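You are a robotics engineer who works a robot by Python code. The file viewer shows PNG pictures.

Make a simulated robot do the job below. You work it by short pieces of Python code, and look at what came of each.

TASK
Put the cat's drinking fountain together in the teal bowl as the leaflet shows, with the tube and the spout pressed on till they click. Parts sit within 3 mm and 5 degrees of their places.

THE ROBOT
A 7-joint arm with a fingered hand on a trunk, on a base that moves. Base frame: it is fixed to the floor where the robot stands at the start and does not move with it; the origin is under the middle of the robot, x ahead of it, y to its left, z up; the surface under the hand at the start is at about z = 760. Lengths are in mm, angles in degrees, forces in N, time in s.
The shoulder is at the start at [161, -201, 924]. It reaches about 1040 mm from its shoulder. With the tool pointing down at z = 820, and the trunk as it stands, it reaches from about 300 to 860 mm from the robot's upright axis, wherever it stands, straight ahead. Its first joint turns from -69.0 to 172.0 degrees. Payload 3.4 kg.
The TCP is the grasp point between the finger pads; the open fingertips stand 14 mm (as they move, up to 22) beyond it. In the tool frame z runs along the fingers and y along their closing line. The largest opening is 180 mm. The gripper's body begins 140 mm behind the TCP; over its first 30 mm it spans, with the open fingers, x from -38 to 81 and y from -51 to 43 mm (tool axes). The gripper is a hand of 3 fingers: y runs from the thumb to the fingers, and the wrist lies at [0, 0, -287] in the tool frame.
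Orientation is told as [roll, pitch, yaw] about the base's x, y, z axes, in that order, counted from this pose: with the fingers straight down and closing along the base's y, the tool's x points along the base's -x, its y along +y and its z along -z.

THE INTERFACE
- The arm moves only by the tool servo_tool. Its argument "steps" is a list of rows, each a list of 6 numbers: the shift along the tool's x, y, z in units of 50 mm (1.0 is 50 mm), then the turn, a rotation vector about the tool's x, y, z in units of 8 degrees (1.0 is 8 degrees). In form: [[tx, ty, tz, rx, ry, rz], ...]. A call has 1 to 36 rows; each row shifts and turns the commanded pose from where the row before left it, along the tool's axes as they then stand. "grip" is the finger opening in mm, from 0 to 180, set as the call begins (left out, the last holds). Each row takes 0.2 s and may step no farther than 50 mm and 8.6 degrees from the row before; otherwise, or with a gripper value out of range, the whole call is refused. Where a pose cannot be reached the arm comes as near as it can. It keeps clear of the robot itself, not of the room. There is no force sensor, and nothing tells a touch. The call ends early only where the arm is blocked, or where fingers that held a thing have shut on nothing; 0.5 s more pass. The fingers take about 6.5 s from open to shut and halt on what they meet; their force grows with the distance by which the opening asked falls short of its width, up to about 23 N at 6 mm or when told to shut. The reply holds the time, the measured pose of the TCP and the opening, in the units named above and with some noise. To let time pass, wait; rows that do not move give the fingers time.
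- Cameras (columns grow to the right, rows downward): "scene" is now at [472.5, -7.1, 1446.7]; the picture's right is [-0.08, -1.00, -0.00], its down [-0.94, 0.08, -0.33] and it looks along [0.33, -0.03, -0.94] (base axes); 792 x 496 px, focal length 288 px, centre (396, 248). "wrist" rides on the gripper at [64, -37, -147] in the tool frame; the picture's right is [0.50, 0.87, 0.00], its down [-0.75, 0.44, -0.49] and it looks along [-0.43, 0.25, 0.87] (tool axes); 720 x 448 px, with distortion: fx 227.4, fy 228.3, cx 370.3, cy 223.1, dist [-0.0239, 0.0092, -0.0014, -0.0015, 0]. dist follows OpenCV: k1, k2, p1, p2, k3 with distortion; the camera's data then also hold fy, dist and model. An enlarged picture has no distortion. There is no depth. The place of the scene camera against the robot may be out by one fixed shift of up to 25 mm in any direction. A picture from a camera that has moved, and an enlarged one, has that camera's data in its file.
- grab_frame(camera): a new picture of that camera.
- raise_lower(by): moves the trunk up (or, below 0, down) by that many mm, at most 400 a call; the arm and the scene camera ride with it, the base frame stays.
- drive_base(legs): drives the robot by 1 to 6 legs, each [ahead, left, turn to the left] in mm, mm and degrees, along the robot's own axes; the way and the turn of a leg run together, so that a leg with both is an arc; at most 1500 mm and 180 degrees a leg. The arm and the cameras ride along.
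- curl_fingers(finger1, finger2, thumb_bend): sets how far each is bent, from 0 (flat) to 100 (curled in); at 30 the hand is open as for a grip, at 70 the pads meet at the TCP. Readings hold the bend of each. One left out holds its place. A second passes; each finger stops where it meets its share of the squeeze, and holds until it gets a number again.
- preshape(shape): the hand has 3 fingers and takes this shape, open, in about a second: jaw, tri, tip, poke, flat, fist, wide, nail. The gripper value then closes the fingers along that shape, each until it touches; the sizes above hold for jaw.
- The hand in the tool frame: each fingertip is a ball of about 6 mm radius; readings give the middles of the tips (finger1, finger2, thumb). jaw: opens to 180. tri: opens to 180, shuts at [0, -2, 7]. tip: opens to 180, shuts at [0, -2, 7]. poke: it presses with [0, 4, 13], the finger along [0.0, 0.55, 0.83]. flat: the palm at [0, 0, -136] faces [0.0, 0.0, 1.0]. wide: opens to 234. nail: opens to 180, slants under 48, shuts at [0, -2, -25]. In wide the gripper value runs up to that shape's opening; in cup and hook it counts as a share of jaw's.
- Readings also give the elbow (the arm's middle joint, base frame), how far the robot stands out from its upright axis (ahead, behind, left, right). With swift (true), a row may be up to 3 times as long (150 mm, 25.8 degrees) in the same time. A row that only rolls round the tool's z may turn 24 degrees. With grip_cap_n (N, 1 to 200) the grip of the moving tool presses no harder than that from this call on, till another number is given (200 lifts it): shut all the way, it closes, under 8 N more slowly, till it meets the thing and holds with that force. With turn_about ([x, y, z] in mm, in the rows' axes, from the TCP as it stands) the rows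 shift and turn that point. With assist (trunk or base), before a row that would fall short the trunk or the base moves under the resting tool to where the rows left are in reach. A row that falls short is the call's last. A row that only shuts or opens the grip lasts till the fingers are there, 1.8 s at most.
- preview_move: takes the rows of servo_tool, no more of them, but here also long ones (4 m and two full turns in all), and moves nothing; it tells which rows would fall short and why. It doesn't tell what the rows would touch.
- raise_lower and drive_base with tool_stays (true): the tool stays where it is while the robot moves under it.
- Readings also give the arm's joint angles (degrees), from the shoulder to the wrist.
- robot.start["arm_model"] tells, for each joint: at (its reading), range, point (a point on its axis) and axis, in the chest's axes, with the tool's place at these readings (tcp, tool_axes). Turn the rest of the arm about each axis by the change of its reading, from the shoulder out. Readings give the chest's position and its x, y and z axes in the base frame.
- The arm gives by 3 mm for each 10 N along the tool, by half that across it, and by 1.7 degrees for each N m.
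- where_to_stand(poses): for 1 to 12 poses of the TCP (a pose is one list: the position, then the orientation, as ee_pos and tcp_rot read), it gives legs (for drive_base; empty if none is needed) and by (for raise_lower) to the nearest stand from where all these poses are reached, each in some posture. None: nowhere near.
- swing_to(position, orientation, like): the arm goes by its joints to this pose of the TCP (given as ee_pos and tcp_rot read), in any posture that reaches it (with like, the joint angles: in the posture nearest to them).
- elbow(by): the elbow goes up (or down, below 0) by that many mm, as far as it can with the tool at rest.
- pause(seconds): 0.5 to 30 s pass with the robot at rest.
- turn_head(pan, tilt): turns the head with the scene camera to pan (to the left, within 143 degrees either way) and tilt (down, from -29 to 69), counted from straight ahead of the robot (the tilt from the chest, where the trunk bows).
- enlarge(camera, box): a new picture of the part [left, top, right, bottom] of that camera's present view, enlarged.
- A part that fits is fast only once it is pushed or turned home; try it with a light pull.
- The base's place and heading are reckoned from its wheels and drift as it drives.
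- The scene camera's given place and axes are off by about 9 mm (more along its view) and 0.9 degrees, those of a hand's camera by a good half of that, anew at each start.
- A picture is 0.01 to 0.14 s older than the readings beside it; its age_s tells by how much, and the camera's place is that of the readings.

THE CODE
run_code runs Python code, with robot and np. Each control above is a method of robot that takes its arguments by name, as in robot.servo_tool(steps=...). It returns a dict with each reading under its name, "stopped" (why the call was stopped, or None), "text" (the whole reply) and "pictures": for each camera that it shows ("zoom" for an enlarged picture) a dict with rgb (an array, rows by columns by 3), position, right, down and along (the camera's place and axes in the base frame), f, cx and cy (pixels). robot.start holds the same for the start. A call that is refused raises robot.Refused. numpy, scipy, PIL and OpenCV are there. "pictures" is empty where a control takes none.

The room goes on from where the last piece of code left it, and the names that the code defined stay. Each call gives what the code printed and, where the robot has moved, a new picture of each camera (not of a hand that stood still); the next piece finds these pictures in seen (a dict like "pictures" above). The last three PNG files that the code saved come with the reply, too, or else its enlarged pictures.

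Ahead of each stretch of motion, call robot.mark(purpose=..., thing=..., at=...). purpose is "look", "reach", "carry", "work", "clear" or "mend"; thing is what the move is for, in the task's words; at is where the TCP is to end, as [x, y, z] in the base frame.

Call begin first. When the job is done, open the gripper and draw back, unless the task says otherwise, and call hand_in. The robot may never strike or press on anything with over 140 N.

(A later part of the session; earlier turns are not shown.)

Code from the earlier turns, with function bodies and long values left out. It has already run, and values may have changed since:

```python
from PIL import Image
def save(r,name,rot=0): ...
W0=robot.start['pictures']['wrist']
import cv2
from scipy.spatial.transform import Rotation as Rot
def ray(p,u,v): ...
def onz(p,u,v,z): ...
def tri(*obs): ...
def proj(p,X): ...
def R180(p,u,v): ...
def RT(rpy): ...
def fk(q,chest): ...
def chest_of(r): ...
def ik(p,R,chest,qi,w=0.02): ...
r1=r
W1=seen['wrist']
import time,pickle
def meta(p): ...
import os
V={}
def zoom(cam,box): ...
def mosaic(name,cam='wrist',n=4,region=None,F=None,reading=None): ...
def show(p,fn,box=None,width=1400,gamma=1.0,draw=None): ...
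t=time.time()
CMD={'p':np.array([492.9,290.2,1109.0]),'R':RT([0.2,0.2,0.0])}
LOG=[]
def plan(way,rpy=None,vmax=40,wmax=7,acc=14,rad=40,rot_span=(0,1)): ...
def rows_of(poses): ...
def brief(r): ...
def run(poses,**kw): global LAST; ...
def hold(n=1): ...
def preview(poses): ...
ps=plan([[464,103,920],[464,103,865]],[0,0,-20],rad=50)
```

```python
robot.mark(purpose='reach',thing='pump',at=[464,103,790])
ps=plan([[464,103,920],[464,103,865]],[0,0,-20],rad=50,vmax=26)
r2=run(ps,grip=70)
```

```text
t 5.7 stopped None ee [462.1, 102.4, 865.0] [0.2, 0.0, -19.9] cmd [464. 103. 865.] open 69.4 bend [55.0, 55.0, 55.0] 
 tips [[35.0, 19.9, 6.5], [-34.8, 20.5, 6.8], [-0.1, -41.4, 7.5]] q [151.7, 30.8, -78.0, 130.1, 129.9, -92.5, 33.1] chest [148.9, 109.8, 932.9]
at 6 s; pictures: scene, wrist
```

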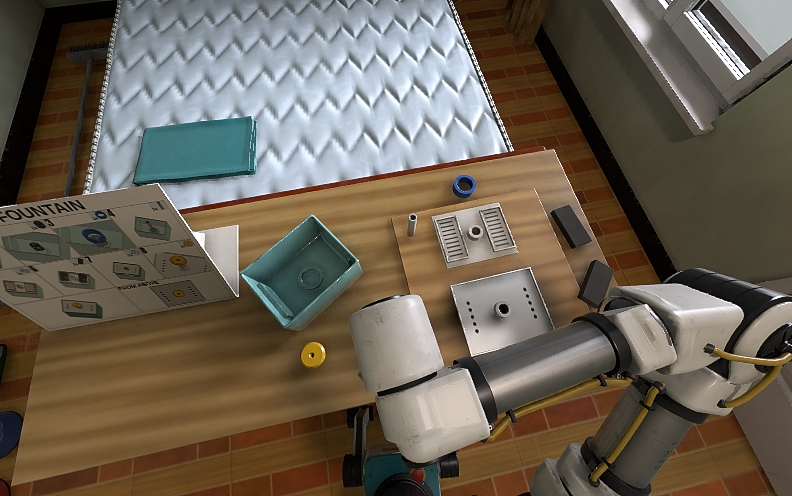

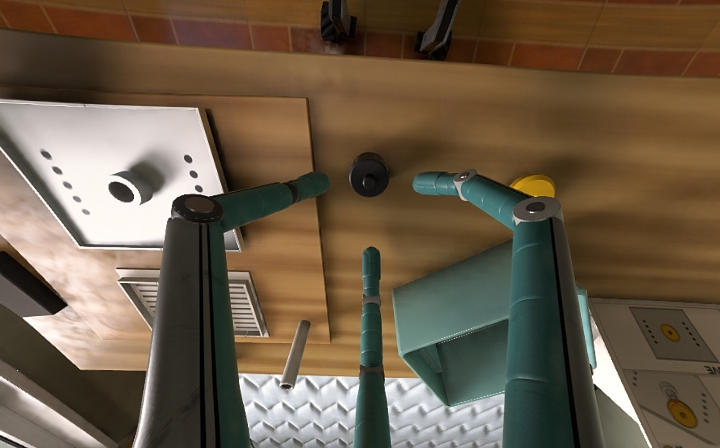

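```python
print(r2['text'])
mosaic('w2','wrist',3,reading=r2)
show(V['w2'],'a.png');
l4=zoom('scene',[0,180,245,335]);show(l4,'b.png',width=1200,gamma=0.8);
print(meta(V['w2'])['given'])
```

```text
clock: 5.7
ee_pos: [462.1, 102.4, 865.0]
tcp_rot: [0.2, 0.0, -19.9]
opening: 69.4
shape: jaw
bend: [55.0, 55.0, 55.0]
fingertips: [[35.0, 19.9, 6.5], [-34.8, 20.5, 6.8], [-0.1, -41.4, 7.5]]
joint angles: [151.7, 30.8, -78.0, 130.1, 129.9, -92.5, 33.1]
elbow: [447.9, -260.7, 1117.9]
joints allow a turn about the tool's z of: [150.0, -210.0]
trunk travel left (down, up): [-40.0, 502.0]
robot x, y, heading: [1.3, 113.5, 0.0]
stands out: [543.0, 256.0, 258.0, 446.0]
chest position: [148.9, 109.8, 932.9]
chest axes: [[0.8748, 0.0007, -0.4845], [0.0009, 1.0, 0.003], [0.4845, -0.0031, 0.8748]]
head pan, tilt: [-4.9, 70.4]
{'position': array([ 389.6,   90.5, 1011.8]), 'right': array([-0.18,  0.98,  0.  ]), 'down': array([0.86, 0.15, 0.49]), 'along': array([ 0.48,  0.09, -0.87])}
at 6 s; pictures: a.png, b.png
```

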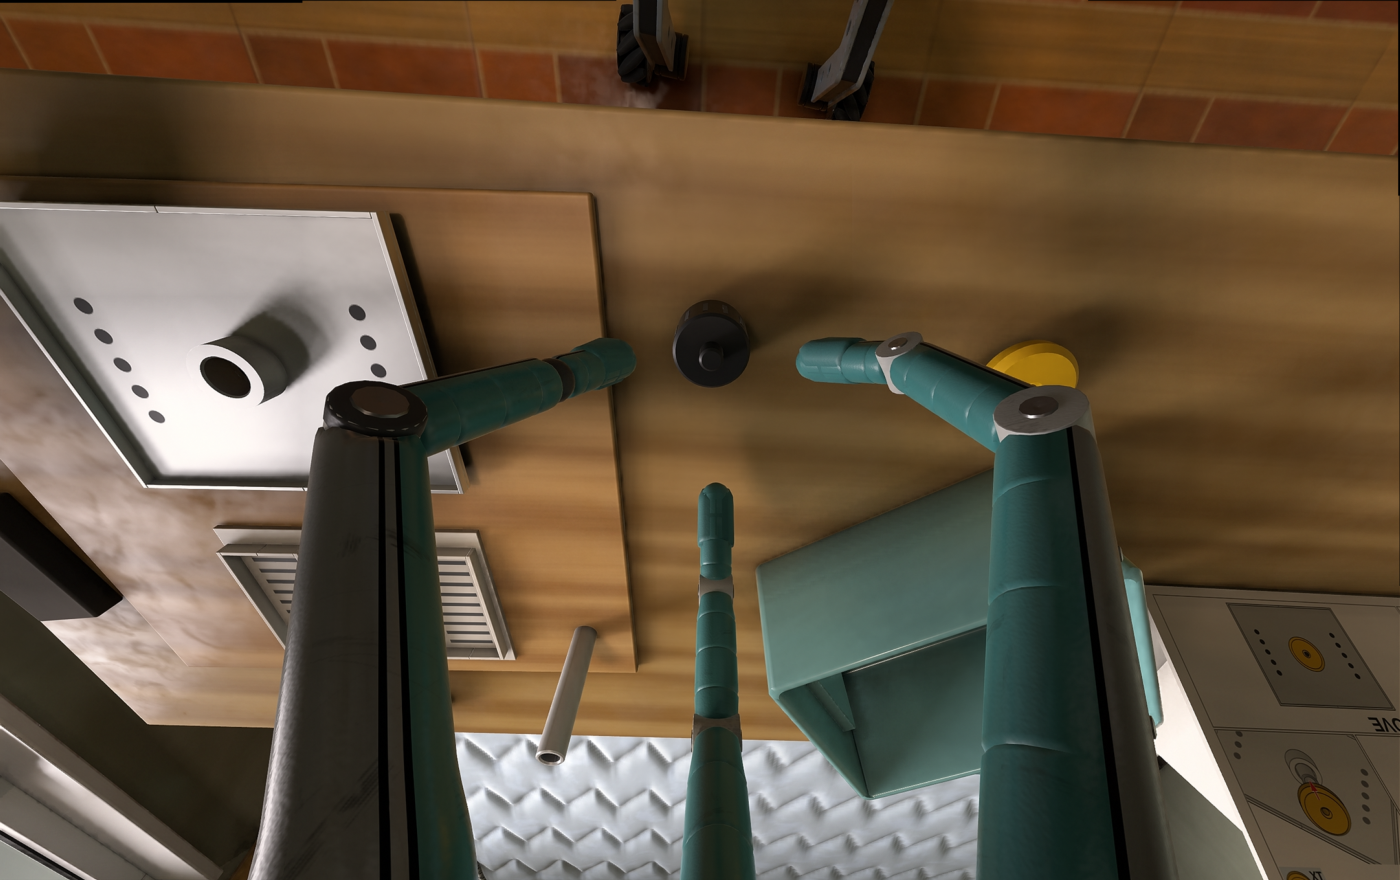

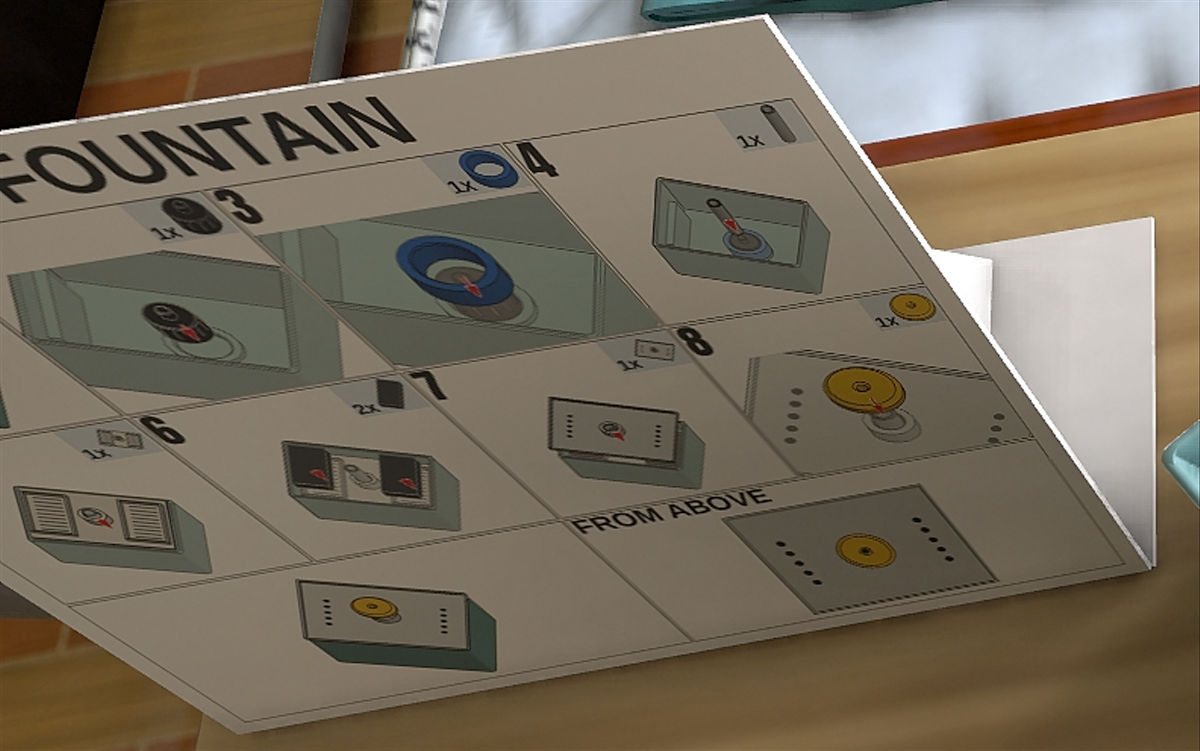

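```python
mosaic('s2','scene',6,region=(225,150,640,385),reading=r2)
mosaic('w2z','wrist',6,region=(285,140,480,275),reading=r2)
show(V['s2'],'a.png',width=1800);show(V['w2z'],'b.png',gamma=0.7);
print(V['s2']['given'],V['s1']['given'])
```

```text
{'position': array([ 472.5,  101.3, 1446.7]), 'right': array([-0.09, -1.  , -0.  ]), 'down': array([-0.94,  0.08, -0.33]), 'along': array([ 0.33, -0.03, -0.94])} {'position': array([ 472.4,  105.4, 1446.7]), 'right': array([-0.09, -1.  , -0.  ]), 'down': array([-0.94,  0.08, -0.33]), 'along': array([ 0.33, -0.03, -0.94])}
at 6 s; pictures: a.png, b.png
```

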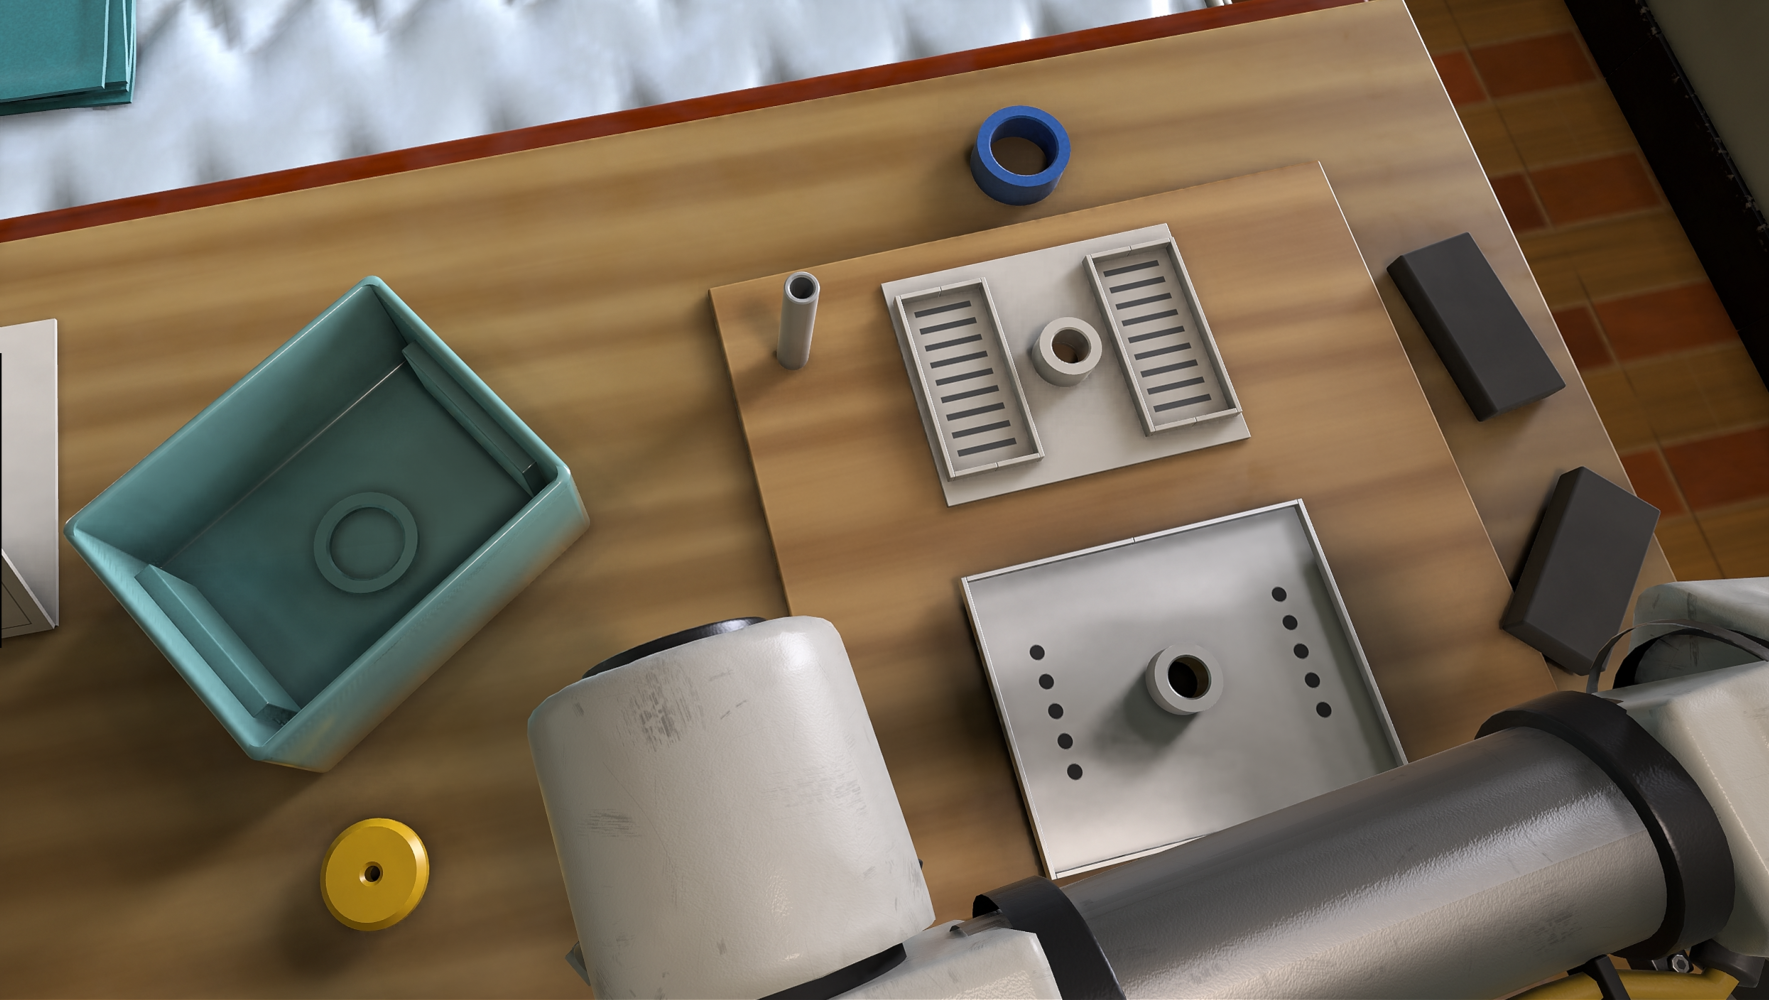

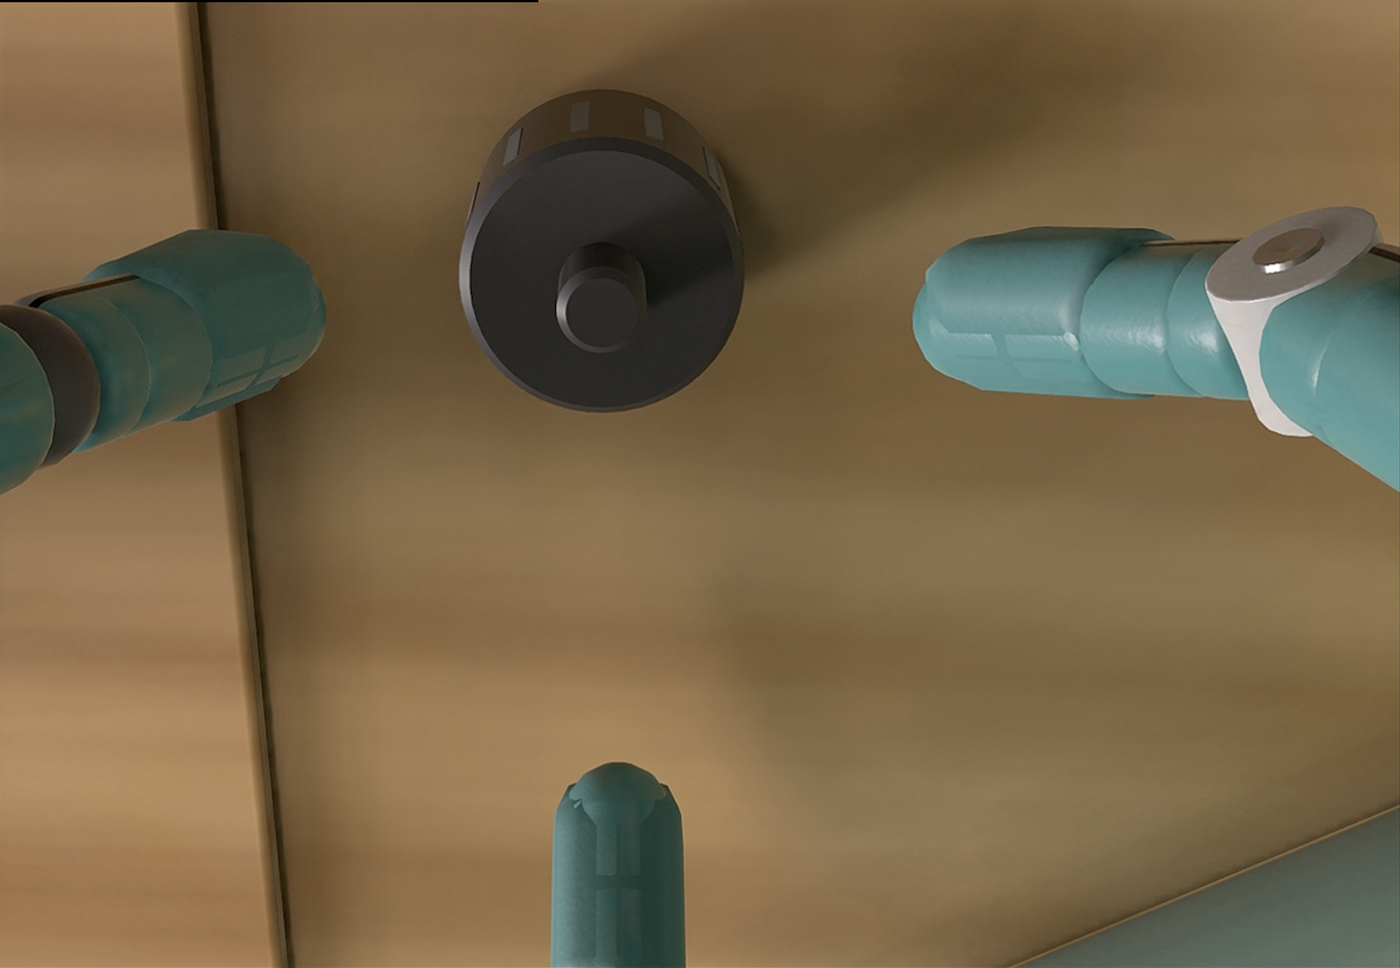

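```python
def camR(p): 
    M=np.stack([p['right'],p['down'],p['along']],1);u,_,vt=np.linalg.svd(M);return u@vt
for nm,p,r in [('0',W0,robot.start),('1',W1,r1),('2',V['w2'],r2)]:
    Rt=RT(r['tcp_rot']);print(nm,Rt.T@(p['position']-r['ee_pos']),np.round(Rt.T@camR(p),4).T.tolist())
qw1=show(V['w1'],'x.png');qw2=show(V['w2'],'x.png');qs1=show(V['s1'],'x.png',width=1800);qs2=show(V['s2'],'x.png',width=1800)
os.remove('x.png')
print('lid corner',tri((qw1,357,176),(qw2,463,493)))
print('lid corner',tri((qw1,101,77),(qw2,146,488)))
print('dot',tri((qw1,137,25),(qw2,156,416)))
print('dot',tri((qw1,323,59),(qw2,378,371)))
print('dot',tri((qw1,321,12),(qw2,357,313)))
print('board',tri((qw1,452,397),(qw2,636,672)))
print('board',tri((qw1,53,271),(qw2,187,666)))
print('pump nub',tri((qw1,538,127),(qw2,711,357)))
print('bowl c2',tri((qw1,526,358),(qw2,774,692)))
print('bowl c1',tri((qw1,579,489),(qw2,869,797)))
print('leaflet',tri((qw1,792,424),(qw2,1145,586)))
print('leaflet spout',tri((qw1,867,483),(qw2,1306,654)))
def sph_sil(p,c,r,n=60):
    d=c-p['position'];D=np.linalg.norm(d);d=d/D
    a=np.cross(d,[1,0.3,0.2]);a/=np.linalg.norm(a);b=np.cross(d,a);t=np.linspace(0,2*np.pi,n,endpoint=False)
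    return c-d*r*r/D+r*np.sqrt(1-r*r/D/D)*(np.outer(np.cos(t),a)+np.outer(np.sin(t),b))
Rt=RT(r2['tcp_rot']);tcp=V['w2']['position']-Rt@[64,-37,-147]
print(tcp)
qz=show(V['w2z'],'b.png',gamma=0.7,draw=[sph_sil(V['w2z'],tcp+Rt@t,6) for t in r2['fingertips']])
```

```text
0 [  63.92  -36.28 -148.81] [[0.5007, 0.8656, 0.0027], [-0.7519, 0.4364, -0.4942], [-0.429, 0.2454, 0.8693]]
1 [  62.91  -35.99 -147.21] [[0.5001, 0.866, 0.0014], [-0.7529, 0.4356, -0.4934], [-0.4279, 0.2456, 0.8698]]
2 [  64.12  -35.35 -146.92] [[0.501, 0.8654, -0.0008], [-0.7538, 0.436, -0.4916], [-0.4251, 0.2469, 0.8708]]
lid corner (array([585.98, -35.7 , 782.07]), array([0.95, 0.95]))
lid corner (array([ 616.27, -231.84,  783.15]), array([0.79, 0.79]))
dot (array([ 563.41, -209.54,  777.99]), array([1.31, 1.31]))
dot (array([512.03, -78.  , 775.37]), array([1.1, 1.1]))
dot (array([481.25, -85.3 , 771.98]), array([1.01, 1.01]))
board (array([778.06,  90.86, 768.09]), array([1.03, 1.03]))
board (array([ 840.32, -305.88,  766.96]), array([0.72, 0.72]))
pump nub (array([464.54, 102.95, 796.78]), array([0.93, 0.93]))
bowl c2 (array([637.4 , 172.  , 860.04]), array([0.25, 0.25]))
bowl c1 (array([752.69, 271.48, 861.26]), array([0.78, 0.78]))
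leaflet (array([598.64, 467.93, 772.29]), array([3.09, 3.09]))
leaflet spout (array([610.71, 580.79, 806.51]), array([0.44, 0.44]))
[462.55 103.99 864.93]
at 6 s; pictures: b.png
```

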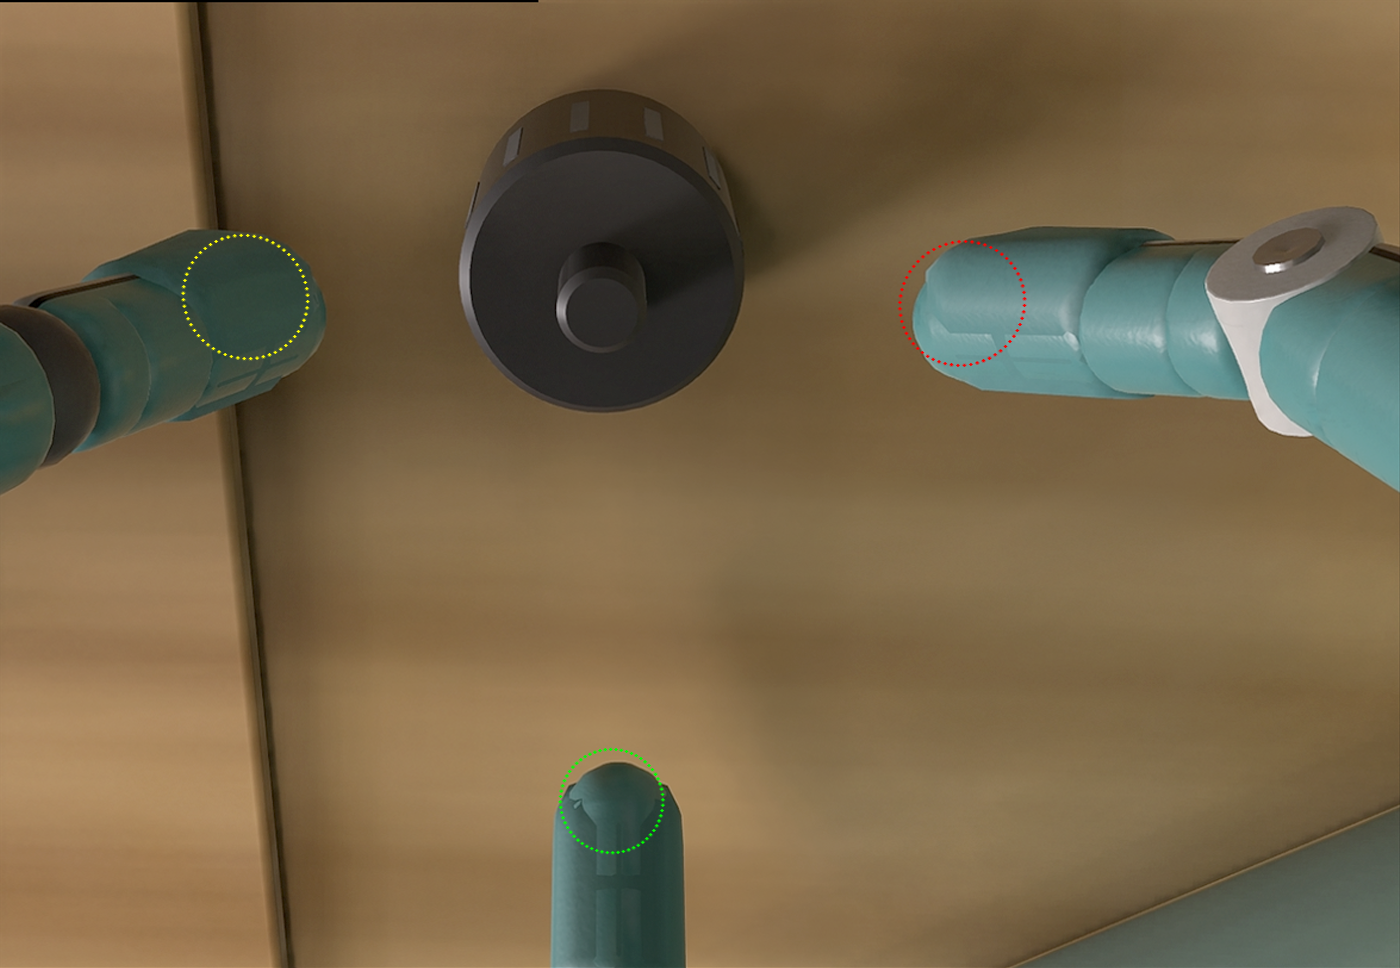

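```python
from scipy.sparse import lil_matrix
P={};PR={}     # values, priors
def par(n,v,s=None):
    P[n]=float(v)
    if s is not None: PR[n]=(float(v),s)
    elif n in PR: del PR[n]
def pars(pre,s=30,**kw):
    for k,v in kw.items(): par(pre+'.'+k,v,s)
GIV={}
def addpose(pid,p,cam,sp=0.6,sr=0.12):
    g=p.get('given',p)
    GIV[pid]=(np.array(g['position'],float),camR(g),cam)
    for i in range(6): par(f'{pid}.{i}',0,sp if i<3 else sr)
for i in range(6):
    par(f'wrist.{i}',0,3 if i<3 else .4);par(f'scene.{i}',0,15 if i<3 else .8)
def rv2R(v): return cv2.Rodrigues(np.radians(np.array(v,float)))[0]
def nompose(Q,pid):
    p,R,cam=GIV[pid]
    d=[Q[f'{pid}.{i}'] for i in range(6)]
    return p+d[:3],rv2R(d[3:])@R
def campose(Q,pid):
    p,R=nompose(Q,pid);cam=GIV[pid][2];h=[Q[f'{cam}.{i}'] for i in range(6)]
    return p+R@h[:3],R@rv2R(h[3:])
TC_R=camR(dict(right=[.5,.866,0],down=[-.7535,.435,-.493],along=[-.427,.2465,.870]));TC_p=np.array([64,-36.95,-147.])
def toolpose(Q,pid):
    p,R=nompose(Q,pid);Rt=R@TC_R.T;return p-Rt@TC_p,Rt
def upd(p,pid=None):
    pid=pid or p['pid'];p['pid']=pid
    c,R=campose(P,pid);p.update(position=c,right=R[:,0],down=R[:,1],along=R[:,2]);return p
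def val(Q,e):
    if isinstance(e,str):
        t=0
        for w in e.split():
            sg=1
            if w[0]=='-': sg=-1;w=w[1:]
            if '*' in w: k,w=w.split('*');sg*=float(k)
            t+=sg*(float(w) if w[0].isdigit() else Q[w])
        return t
    return e
FR={}  # frame name -> function(Q)->(p,R)
def flat(name,z): FR[name]=lambda Q:(np.array([Q[name+'.x'],Q[name+'.y'],val(Q,z)]),rv2R([0,0,Q[name+'.t'] if name+'.t' in P else 0]))
def free(name,p,t=0,s=30,st=3):
    pars(name,s,x=p[0],y=p[1],z=p[2],t=t);pars(name,st,rx=0,ry=0)
    FR[name]=lambda Q:(np.array([Q[name+'.x'],Q[name+'.y'],Q[name+'.z']]),rv2R([Q[name+'.rx'],Q[name+'.ry'],0])@rv2R([0,0,Q[name+'.t']]))
FR['w']=lambda Q:(np.zeros(3),np.eye(3))
def frame(Q,f): return toolpose(Q,f[5:]) if f.startswith('tool:') else FR[f](Q)
def X3(Q,f,e):
    p,R=frame(Q,f);return p+R@np.array([val(Q,a) for a in e],float)
# prims: ('p',f,e) ('l',f,e1,e2) ('c',f,e,r) ('s',f,e,r) ('cyl',f,e1,e2,r,side)
def line_ends(Q,pr,c):
    A,B=X3(Q,pr[1],pr[2]),X3(Q,pr[1],pr[3])
    if pr[0]=='cyl':
        r=val(Q,pr[4]);a=(B-A)/np.linalg.norm(B-A);d=c-A;d=d-a*(d@a);D=np.linalg.norm(d);d/=D
        o=r*(d*r/D+pr[5]*np.cross(a,d)*np.sqrt(max(1e-6,1-r*r/D/D)));A=A+o;B=B+o
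    return A,B
def resid(Q,ob):
    c,R=campose(Q,ob['pid']);pr=ob['pr'];xy=ob['xy']
    h=np.c_[xy,np.ones(len(xy))]
    if pr[0]=='p':
        X=R.T@(X3(Q,pr[1],pr[2])-c);return (X[:2]/X[2]-xy).ravel()
    if pr[0] in('l','cyl'):
        A,B=line_ends(Q,pr,c);l=np.cross(R.T@(A-c),R.T@(B-c));return h@l/np.hypot(l[0],l[1])
    C=R.T@(X3(Q,pr[1],pr[2])-c);r=val(Q,pr[3])
    if pr[0]=='s':
        D=np.linalg.norm(C);return np.arccos(h@C/D/np.linalg.norm(h,axis=1))-np.arcsin(r/D)
    Rf=R.T@frame(Q,pr[1])[1];Hi=np.linalg.inv(np.stack([Rf[:,0],Rf[:,1],C],1))
    w=h@Hi.T;u=w[:,:2]/w[:,2:];rho=np.linalg.norm(u,axis=1);n=u/rho[:,None]
    g=(n@Hi[:2,:2]-rho[:,None]*Hi[2,:2])/w[:,2:]
    return (rho-r)/np.linalg.norm(g,axis=1)
OB={}
def addob(key,p,pr,uv,sig=1.0):
    uv=np.atleast_2d(np.array(uv,float));xy=(uv-[p['cx'],p['cy']])/p['f']
    n=len(uv);dof={'p':1,'l':2,'cyl':2,'c':5,'s':2}[pr[0]]
    OB[(p['pid'],key)]=dict(pid=p['pid'],pr=pr,xy=xy,sig=sig/p['f'],w=np.sqrt(min(1,dof/n)),f=p['f'])
class Spy(dict):
    def __getitem__(s,k): s.used.add(k);return dict.__getitem__(s,k)
def solve(only=None,fixed=(),it=8,verbose=True,thr=2.0):
    obs=[]
    for k,o in OB.items():
        s=Spy(P);s.used=set();resid(s,o)
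        u=[n for n in s.used if (only is None or n.startswith(tuple(only))) and not (fixed and n.startswith(tuple(fixed)))]
        if u: obs.append((k,o,u))
    names=sorted({n for _,_,u in obs for n in u});ix={n:i for i,n in enumerate(names)};N=len(names)
    for i in range(it):
        H=np.eye(N)*1e-6;g=np.zeros(N)
        for n in names:
            if n in PR: m,s=PR[n];H[ix[n],ix[n]]+=1/s/s;g[ix[n]]+=(P[n]-m)/s/s
        for k,o,u in obs:
            r=resid(P,o)/o['sig'];J=np.zeros((len(r),len(u)))
            for j,n in enumerate(u):
                v=P[n];P[n]=v+1e-3;J[:,j]=(resid(P,o)/o['sig']-r)/1e-3;P[n]=v
            w=o['w']**2/(1+(r/(2.0 if i>2 else 20))**2);ii=[ix[n] for n in u]
            H[np.ix_(ii,ii)]+=J.T@(J*w[:,None]);g[ii]+=J.T@(w*r)
        d=-np.linalg.solve(H,g)
        for n in names: P[n]+=d[ix[n]]
        if i>3 and np.abs(d).max()<0.01: break
    global SD
    SD=dict(zip(names,np.sqrt(np.diag(np.linalg.inv(H)))))
    if verbose:
        rs=[(k,np.median(np.abs(resid(P,o)))/o['sig']) for k,o,u in obs]
        print('obs',len(obs),'median',round(np.median([r for _,r in rs]),2),'bad',[(k,round(float(r),1)) for k,r in rs if r>thr])
def rep(*pre):
    for a in pre: print(a,' '.join(f"{n.split('.',1)[1]}={P[n]:.2f}"+(f"({SD[n]:.1f})" if n in SD else '') for n in P if n.startswith(a+'.')))
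def samples(p,pr,n=None,rng=None):
    if pr[0]=='p': return X3(P,pr[1],pr[2])[None]
    if pr[0] in('l','cyl'):
        A,B=line_ends(P,pr,p['position']);t=np.linspace(*(rng or (0,1)),n or 30);return A+np.outer(t,B-A)
    C=X3(P,pr[1],pr[2]);r=val(P,pr[3])
    if pr[0]=='s': return sph_sil(p,C,r)
    Rf=frame(P,pr[1])[1];d=p['position']-C;d-=Rf[:,2]*(d@Rf[:,2]);d/=np.linalg.norm(d);e=np.cross(Rf[:,2],d)
    t=np.radians(np.linspace(*(rng or (0,354)),n or 60))   # 0 = side nearest the camera
    return C+r*(np.outer(np.cos(t),d)+np.outer(np.sin(t),e))
from scipy.ndimage import map_coordinates,gaussian_filter1d
def snap(key,p,pr,k=4,rng=None,n=None,sig=0.7,minfrac=0.25,ming=1.0,pol=0,quiet=False):
    circ=pr[0]=='c';n=n or (72 if circ else 40)
    rng=rng or ((0,355) if circ else (0.06,0.94))
    X=samples(p,pr,n,rng)
    if np.any((X-p['position'])@p['along']<5): return 0
    uv=proj(p,X);T=np.gradient(uv,axis=0);T/=np.linalg.norm(T,axis=1)[:,None];Nn=np.c_[T[:,1],-T[:,0]]
    off=np.arange(-k-3,k+3.01,0.25);h,w=p['rgb'].shape[:2]
    ok=(uv[:,0]>k+6)&(uv[:,0]<w-k-6)&(uv[:,1]>k+6)&(uv[:,1]<h-k-6)
    if ok.sum()<6: return 0
    if 'sq' not in p: p['sq']=(np.sqrt(p['rgb'].astype(np.float32)+4)*16)
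    S=0
    for dt in(-2,-1,0,1,2):
        G=uv[:,None]+Nn[:,None]*off[None,:,None]+T[:,None]*dt
        S=S+cv2.remap(p['sq'],G[...,0].astype(np.float32),G[...,1].astype(np.float32),cv2.INTER_LINEAR)/5
    D=gaussian_filter1d(S,3,axis=1,order=1)*4;M=np.linalg.norm(D,axis=2)/1.73;M[~ok]=0
    if pol: M=M*(D.sum(2)*pol>0)
    Mn=M/(M.max(1,keepdims=True)+ming*2)
    if circ:
        t=np.radians(np.linspace(*rng,n));g=np.arange(-k,k+.01,max(.5,k/10));c=np.array(np.meshgrid(g,g,g)).reshape(3,-1).T;mod=c@np.stack([np.ones(n),np.cos(t),np.sin(t)])
        mod=mod[np.abs(mod).max(1)<=k]
    else:
        t=np.linalg.norm(uv-uv[0],axis=1);t/=t[-1];g=np.arange(-k,k+.01,.5);c=np.array(np.meshgrid(g,g)).reshape(2,-1).T;mod=c@np.stack([1-t,t])
    sc=Mn[np.arange(n)[None],np.round((mod-off[0])*4).astype(int)].sum(1)*(1-0.3*(mod**2).mean(1)/k/k)
    m=mod[sc.argmax()];out=[]
    for i in np.where(ok)[0]:
        j=int(round((m[i]-off[0])*4));a=j-5+M[i,j-5:j+6].argmax()
        if abs(a-j)<5 and M[i,a]>ming: out.append(uv[i]+Nn[i]*off[a])
    if len(out)<max(5,minfrac*n):
        if not quiet: print('miss',p['pid'],key,len(out))
        OB.pop((p['pid'],key),None);return 0
    addob(key,p,pr,out,sig);return len(out)
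def view(p,fn,prs=(),around=None,half=None,box=None,obs=False,**kw):
    upd(p)
    if around is not None:
        u=proj(p,around)[0];hh=half*p['f']/((np.array(around)-p['position'])@p['along']);box=(u[0]-hh*1.3,u[1]-hh,u[0]+hh*1.3,u[1]+hh)
    dr=[samples(p,pr) for pr in (prs.values() if isinstance(prs,dict) else prs)]
    if obs: dr=[p['position']+100*np.c_[o['xy'],np.ones(len(o['xy']))]@camR(p).T for k,o in OB.items() if k[0]==p['pid']]
    q=show(p,fn,box=box,draw=dr,**kw);q.pop('sq',None);return q
for nm,cam in [('w1','wrist'),('w2','wrist'),('s1','scene'),('s2','scene')]:
    addpose(nm,V[nm],cam);V[nm]['pid']=nm
V['w2z']['pid']='w2'
for q,n in[(qw1,'w1'),(qw2,'w2'),(qs1,'s1'),(qs2,'s2'),(qz,'w2')]: q['pid']=n
par('tab.z',760,10);par('brd.h',6,10)
pars('brd',x=615,y=-140,t=9,a=200,b=200);flat('brd','tab.z brd.h')
pars('lid',x=523,y=-146,t=9);flat('lid','tab.z brd.h');pars('L',a=79,b=99,h=16,fl=8,dy=70,dx=16,hh=35,ro=18,ri=11)
pars('tray',x=715,y=-120,t=9);flat('tray','tab.z brd.h');pars('T',a=70,b=90,h=3,hh=25,ro=18,ri=11)
def pt(key,pr,**kw):
    for v,uv in kw.items(): addob(key,{'w1':qw1,'w2':qw2,'s1':qs1,'s2':qs2,'z':qz}[v],pr,uv,1.0)
pt('b++',('p','brd',('brd.a','brd.b',0)),w1=(452,397),w2=(636,672),s1=(722,283),s2=(711,290))
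pt('b+-',('p','brd',('brd.a','-brd.b',0)),w1=(53,271),w2=(187,666),s1=(1317,158),s2=(1319,161))
pt('b-+',('p','brd',('-brd.a','brd.b',0)),w2=(590,194))
pt('b--',('p','brd',('-brd.a','-brd.b',0)),s1=(1580,743))
pt('l++',('p','lid',('L.a','L.b','L.h')),w1=(357,176),w2=(463,493),s1=(969,566),s2=(962,578))
pt('l+-',('p','lid',('L.a','-L.b','L.h')),w1=(101,77),w2=(146,488),s1=(1301,489),s2=(1301,499))
pt('l-+',('p','lid',('-L.a','L.b','L.h')),w2=(375,212),s2=(1054,878))
for i,(a,b) in enumerate(zip([(1037,652),(1046,681),(1056,711),(1065,741),(1075,772)],[(1279,594),(1290,622),(1301,651),(1312,680),(1324,710)])):
    pt(f'd+{i}',('p','lid',(f'{2-i}*L.dx','L.dy','L.fl')),s2=a,w1=[(324,104),(323,82),(323,59),(322,36),(321,12)][i])
    pt(f'd-{i}',('p','lid',(f'{2-i}*L.dx','-L.dy','L.fl')),s2=b,w2=[(156,416),(140,392),(122,365),(103,336),(83,306)][i],s1=[(1279,582),(1289,609),(1300,637),(1311,666),(1323,695)][i])
for i,a in [(2,(378,371)),(3,(368,343)),(4,(357,313))]: pt(f'd+{i}',('p','lid',(f'{2-i}*L.dx','L.dy','L.fl')),w2=a)
pt('lhub',('p','lid',(0,0,'L.hh')),w2=(225,375),s1=(1190,663),s2=(1189,677))
pt('t++',('p','tray',('T.a','T.b','T.h')),s1=(890,277),s2=(882,283),w1=(357,346))
pt('t+-',('p','tray',('T.a','-T.b','T.h')),s1=(1168,219),s2=(1166,224))
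pt('t-+',('p','tray',('-T.a','T.b','T.h')),s1=(955,495),s2=(948,505),w1=(358,221),w2=(478,532))
pt('t--',('p','tray',('-T.a','-T.b','T.h')),s1=(1251,428),s2=(1250,437),w1=(141,140),w2=(214,526))
pt('thub',('p','tray',(0,0,'T.hh')),s1=(1074,339),s2=(1071,346),w1=(242,261))
def fp(n,p,**kw):
    pars(n,100,x=p[0],y=p[1],z=p[2]);pt(n,('p','w',(n+'.x',n+'.y',n+'.z')),**kw)
fp('f1',[610,580,806],w1=(867,483),w2=(1306,654))
fp('f2',[464,103,797],w1=(538,127),z=(602,311))
fp('f3',[457,286,785],w1=(726,236),s1=(390,854),s2=(371,873))
fp('f4',[740,40,860],w2=(550,758),s1=(813,280),s2=(802,286))
fp('f5',[637,172,860],w1=(527,359),w2=(775,692),s1=(581,459),s2=(565,469))
fp('f6',[752,271,860],w1=(580,488),w2=(869,796),s1=(391,272),s2=(372,279))
fp('f7',[630,420,860],w1=(751,463),s1=(94,516),s2=(69,527))
fp('f8',[515,320,860],w1=(729,320),s2=(253,753))
fp('f9',[634,294,775],w1=(655,381),s1=(385,530),s2=(365,542))
fp('f10',[963,-395,760],w2=(148,724),s1=(1398,0),s2=(1402,0))
solve();rep('wrist','scene','tab','brd','lid','L','tray','T','w1','w2',*[f'f{i}' for i in range(1,11)])
```

```text
obs 96 median 0.32 bad [(('w1', 't++'), 3.6)]
wrist 0=0.16(2.6) 1=-0.98(2.6) 2=-0.36(2.8) 3=0.36(0.2) 4=0.03(0.2) 5=0.06(0.3)
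scene 0=-1.46(3.2) 1=21.64(3.4) 2=-7.94(3.2) 3=0.18(0.2) 4=0.10(0.2) 5=-0.58(0.3)
tab z=761.47(7.3)
brd h=7.47(7.3) x=615.99(3.5) y=-133.72(3.7) t=8.72(0.3) a=187.50(1.1) b=197.67(1.2)
lid x=517.03(3.3) y=-143.74(3.4) t=8.75(0.3)
L a=78.92(0.5) b=98.49(0.6) h=16.71(1.4) fl=11.37(1.5) dy=69.49(0.4) dx=15.92(0.1) hh=25.70(1.5) ro=18.00 ri=11.00
tray x=709.08(3.7) y=-114.63(3.9) t=8.57(0.3)
T a=71.53(0.4) b=91.20(0.5) h=3.07(1.2) hh=22.98(1.4) ro=18.00 ri=11.00
w1 0=0.01(0.6) 1=-0.25(0.6) 2=0.19(0.6) 3=0.04(0.1) 4=0.10(0.1) 5=-0.00(0.1)
w2 0=0.03(0.6) 1=0.23(0.6) 2=-0.20(0.6) 3=-0.07(0.1) 4=-0.05(0.1) 5=0.00(0.1)
f1 x=607.44(3.8) y=578.82(4.2) z=804.89(3.7)
f2 x=460.27(2.8) y=103.12(2.7) z=803.44(3.5)
f3 x=453.23(2.8) y=284.24(3.0) z=786.24(6.5)
f4 x=725.47(3.5) y=43.76(3.6) z=862.09(3.3)
f5 x=635.46(3.1) y=171.76(3.2) z=858.35(3.2)
f6 x=748.32(3.5) y=270.16(3.6) z=858.75(3.4)
f7 x=621.16(3.9) y=410.67(4.3) z=868.65(6.4)
f8 x=507.93(3.0) y=316.55(3.3) z=867.67(5.8)
f9 x=626.16(3.5) y=292.03(3.5) z=781.21(6.2)
f10 x=955.39(5.8) y=-391.03(6.1) z=760.30(4.4)
at 6 s; pictures: none, as the robot has not moved
```

```python
par('tip.r',6,0.3)
def tipob(q,r,pts):
    for i,uv in pts.items():
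        n=f"tip{q['pid']}_{i}";t=r['fingertips'][i];pars(n,0.35,x=t[0],y=t[1],z=t[2])
        addob(f'tip{i}',q,('s','tool:'+q['pid'],(n+'.x',n+'.y',n+'.z'),'tip.r'),uv,1.5)
tipob(qz,r2,{2:[(326,315),(320,345),(322,292),(305,360)],0:[(913,317),(918,292),(920,348),(937,367)],1:[(618,762),(590,770),(645,770)]})
pars('pump',x=460.3,y=103.1);flat('pump','tab.z');pars('Pu',r=20,h=29,rn=6,hn=41)
pars('spout',x=453.2,y=284.2);flat('spout','tab.z');pars('Sp',r=25,h=22,rt=21.5,ht=25)
pars('tube',x=725.5,y=43.8);flat('tube','tab.z brd.h');pars('Tu',r=9,h=93,ri=6.5)
upd(qs2);c=onz(qs2,1024,149,785);print(c)
pars('ring',x=c[0],y=c[1]);flat('ring','tab.z');pars('Ri',ro=29,ri=21,h=24)
def C(f,z,r): return ('c',f,(0,0,z),r)
M={}
def mk_pump(f): return {'top':C(f,'Pu.h','Pu.r'),'bot':C(f,1,'Pu.r'),'nub':C(f,'Pu.hn','Pu.rn')}
def mk_ring(f): return {'to':C(f,'Ri.h','Ri.ro'),'ti':C(f,'Ri.h','Ri.ri'),'bo':C(f,0,'Ri.ro'),'bi':C(f,0,'Ri.ri')}
def mk_tube(f): return {'to':C(f,'Tu.h','Tu.r'),'ti':C(f,'Tu.h','Tu.ri'),'bo':C(f,0,'Tu.r'),'s1':('cyl',f,(0,0,0),(0,0,'Tu.h'),'Tu.r',1),'s2':('cyl',f,(0,0,0),(0,0,'Tu.h'),'Tu.r',-1)}
def mk_spout(f): return {'o':C(f,'Sp.h','Sp.r'),'t':C(f,'Sp.ht','Sp.rt')}
def sheet(items,fn,cols=3,w=520,gamma=0.7):
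    ims=[];qs=[]
    for it in items:
        p,prs,around,half=it[:4]
        q=view(p,'dat/t.png',prs if prs!='obs' else (),around=around,half=half,width=w,gamma=gamma,obs=prs=='obs');ims.append(Image.open('dat/t.png').copy());qs.append(q)
    os.remove('dat/t.png')
    h=int(w/1.3)+2;S=Image.new('RGB',(w*cols,h*((len(ims)+cols-1)//cols)))
    for i,(im,q) in enumerate(zip(ims,qs)):
        S.paste(im,(w*(i%cols),h*(i//cols)));q['cx']+=w*(i%cols);q['cy']+=h*(i//cols)
    S.save(fn);return qs
O=lambda f,z=0:X3(P,f,(0,0,z))
sheet([(V['w2z'],mk_pump('pump'),O('pump',20),32),(V['w1'],mk_pump('pump'),O('pump',20),40),(V['s2'],mk_ring('ring'),O('ring',10),45),(V['w1'],mk_ring('ring'),O('ring',10),45),
 (V['w2'],mk_tube('tube'),O('tube',50),50),(V['s2'],mk_tube('tube'),O('tube',50),40),(V['w1'],mk_spout('spout'),O('spout',20),35),(V['w2'],mk_spout('spout'),O('spout',20),35),(V['s2'],mk_spout('spout'),O('spout',20),35)],'a.png');
```

```text
[ 844.82 -110.29  785.  ]
at 6 s; pictures: a.png
```

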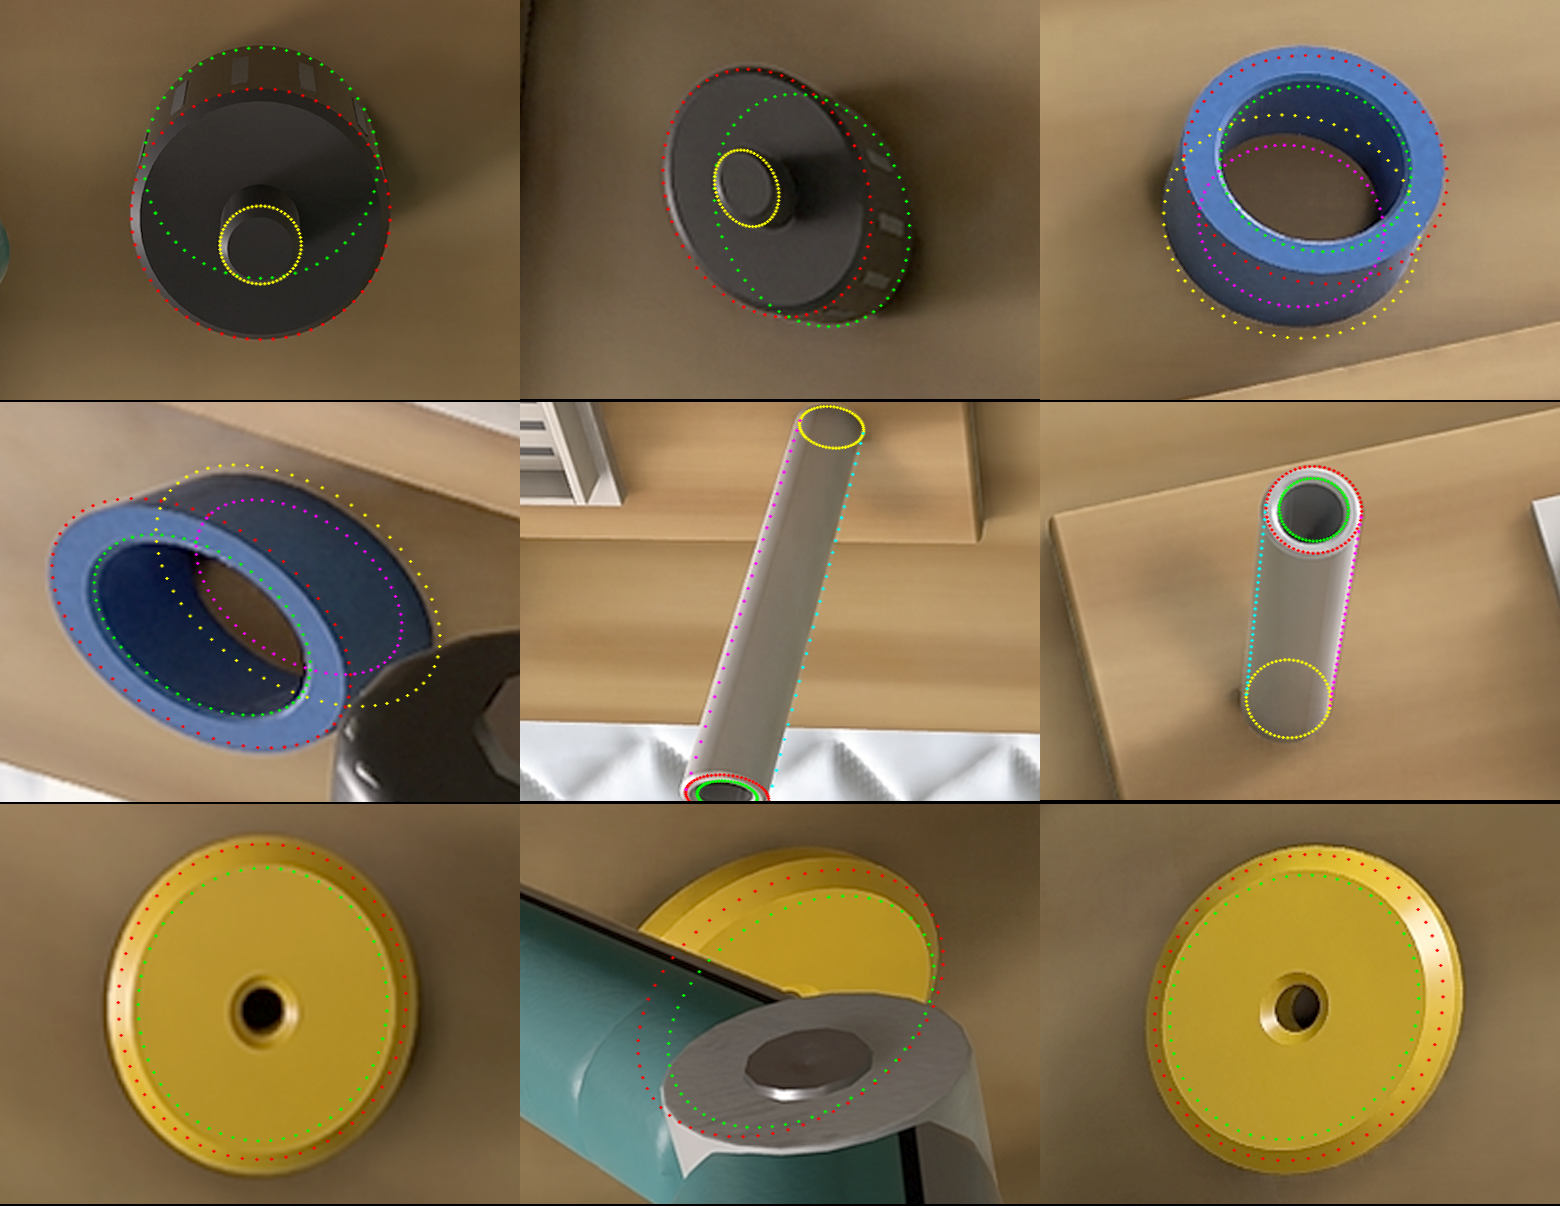

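```python
def snapall(p,name,prs,rngs={},k=4,skip=(),**kw):
    upd(p)
    for n,pr in prs.items():
        if n not in skip: snap(name+'.'+n,p,pr,k=k,rng=rngs.get(n),**kw)
RG={'bot':(-70,70),'bo':(-70,70),'bi':(130,230),'top':(100,260)}
snapall(V['w2z'],'pump',mk_pump('pump'),{'bot':(-60,60)},k=3);snapall(V['w1'],'pump',mk_pump('pump'),RG,k=2,skip=['nub'])
for v in ['s1','s2','w1']: snapall(V[v],'ring',mk_ring('ring'),RG,k=6,skip=['ti'])
for v in ['s1','s2','w2']: snapall(V[v],'tube',mk_tube('tube'),dict(RG,to=(100,260)),k=3,skip=['ti'])
P['Sp.r']=27;P['Sp.rt']=22.5
for v in ['s2','w1']: snapall(V[v],'spout',mk_spout('spout'),k=3)
snapall(V['w2'],'spout',mk_spout('spout'),{'o':(-110,20),'t':(-110,20)},k=4)
def rect(f,a,b,z,pre='',y0=None,y1=None):
    y0=y0 or '-'+b;y1=y1 or b
    c=[(a,y1,z),(a,y0,z),('-'+a,y0,z),('-'+a,y1,z)]
    return {pre+n:('l',f,c[i],c[(i+1)%4]) for i,n in enumerate(['x+','y-','x-','y+'])}
OB.pop(('w1','t++'))
solve();rep('wrist','tab','brd','pump','Pu','ring','Ri','tube','Tu','spout','Sp','f5','f6','f7','f8','f9')
pars('bowl',x=(P['f5.x']+P['f6.x']+P['f7.x']+P['f8.x'])/4,y=(P['f5.y']+P['f6.y']+P['f7.y']+P['f8.y'])/4,t=41);flat('bowl','tab.z')
pars('B',a=79,b=99,ai=74,bi=94,h=100,sro=29,sri=21,sh=10,lh=58,ly=83,lx=62)
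def mk_bowl():
    d={'so':C('bowl','B.sh','B.sro'),'si':C('bowl','B.sh','B.sri')}
    d.update(rect('bowl','B.a','B.b','B.h','o'));d.update(rect('bowl','B.a','B.b',1,'b'));d.update(rect('bowl','B.ai','B.bi','B.h','i'))
    for s in['','-']:
        d['l'+s]=('l','bowl',('-B.lx',s+'B.ly','B.lh'),('B.lx',s+'B.ly','B.lh'))
        for u in['','-']: d['e'+s+'_'+u]=('l','bowl',(u+'B.lx',s+'B.ly','B.lh'),(u+'B.lx',s+'B.bi','B.lh'))
    return d
sheet([(V[v],mk_bowl(),O('bowl',60),125) for v in ['w1','s2','w2','s1']],'a.png',cols=2,w=900);
```

```text
obs 130 median 0.32 bad []
wrist 0=-1.24(0.5) 1=-0.43(0.5) 2=-0.74(1.6) 3=0.43(0.1) 4=0.01(0.1) 5=-0.03(0.2)
tab z=760.69(2.1)
brd h=7.26(0.8) x=617.64(1.6) y=-136.67(1.5) t=8.71(0.2) a=188.38(0.8) b=198.58(0.8)
pump x=460.53(0.9) y=101.52(0.7)
Pu r=19.96(0.1) h=30.74(0.6) rn=6.03(0.1) hn=43.17(0.7)
ring x=849.97(2.1) y=-113.44(2.0)
Ri ro=28.94(0.2) ri=21.31(0.2) h=23.72(0.3)
tube x=727.06(1.6) y=41.77(1.3)
Tu r=9.40(0.1) h=93.15(0.5) ri=6.50
spout x=454.41(1.0) y=283.22(0.8)
Sp r=26.98(0.1) h=19.20(0.8) rt=22.91(0.1) ht=23.28(0.8)
f5 x=637.46(1.4) y=170.01(0.9) z=857.59(2.0)
f6 x=750.90(1.8) y=268.67(1.3) z=857.68(2.2)
f7 x=624.83(2.3) y=412.16(2.9) z=862.79(5.4)
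f8 x=509.99(1.3) y=316.20(1.7) z=864.32(4.8)
f9 x=629.12(2.0) y=291.33(1.6) z=776.87(5.5)
at 6 s; pictures: a.png
```

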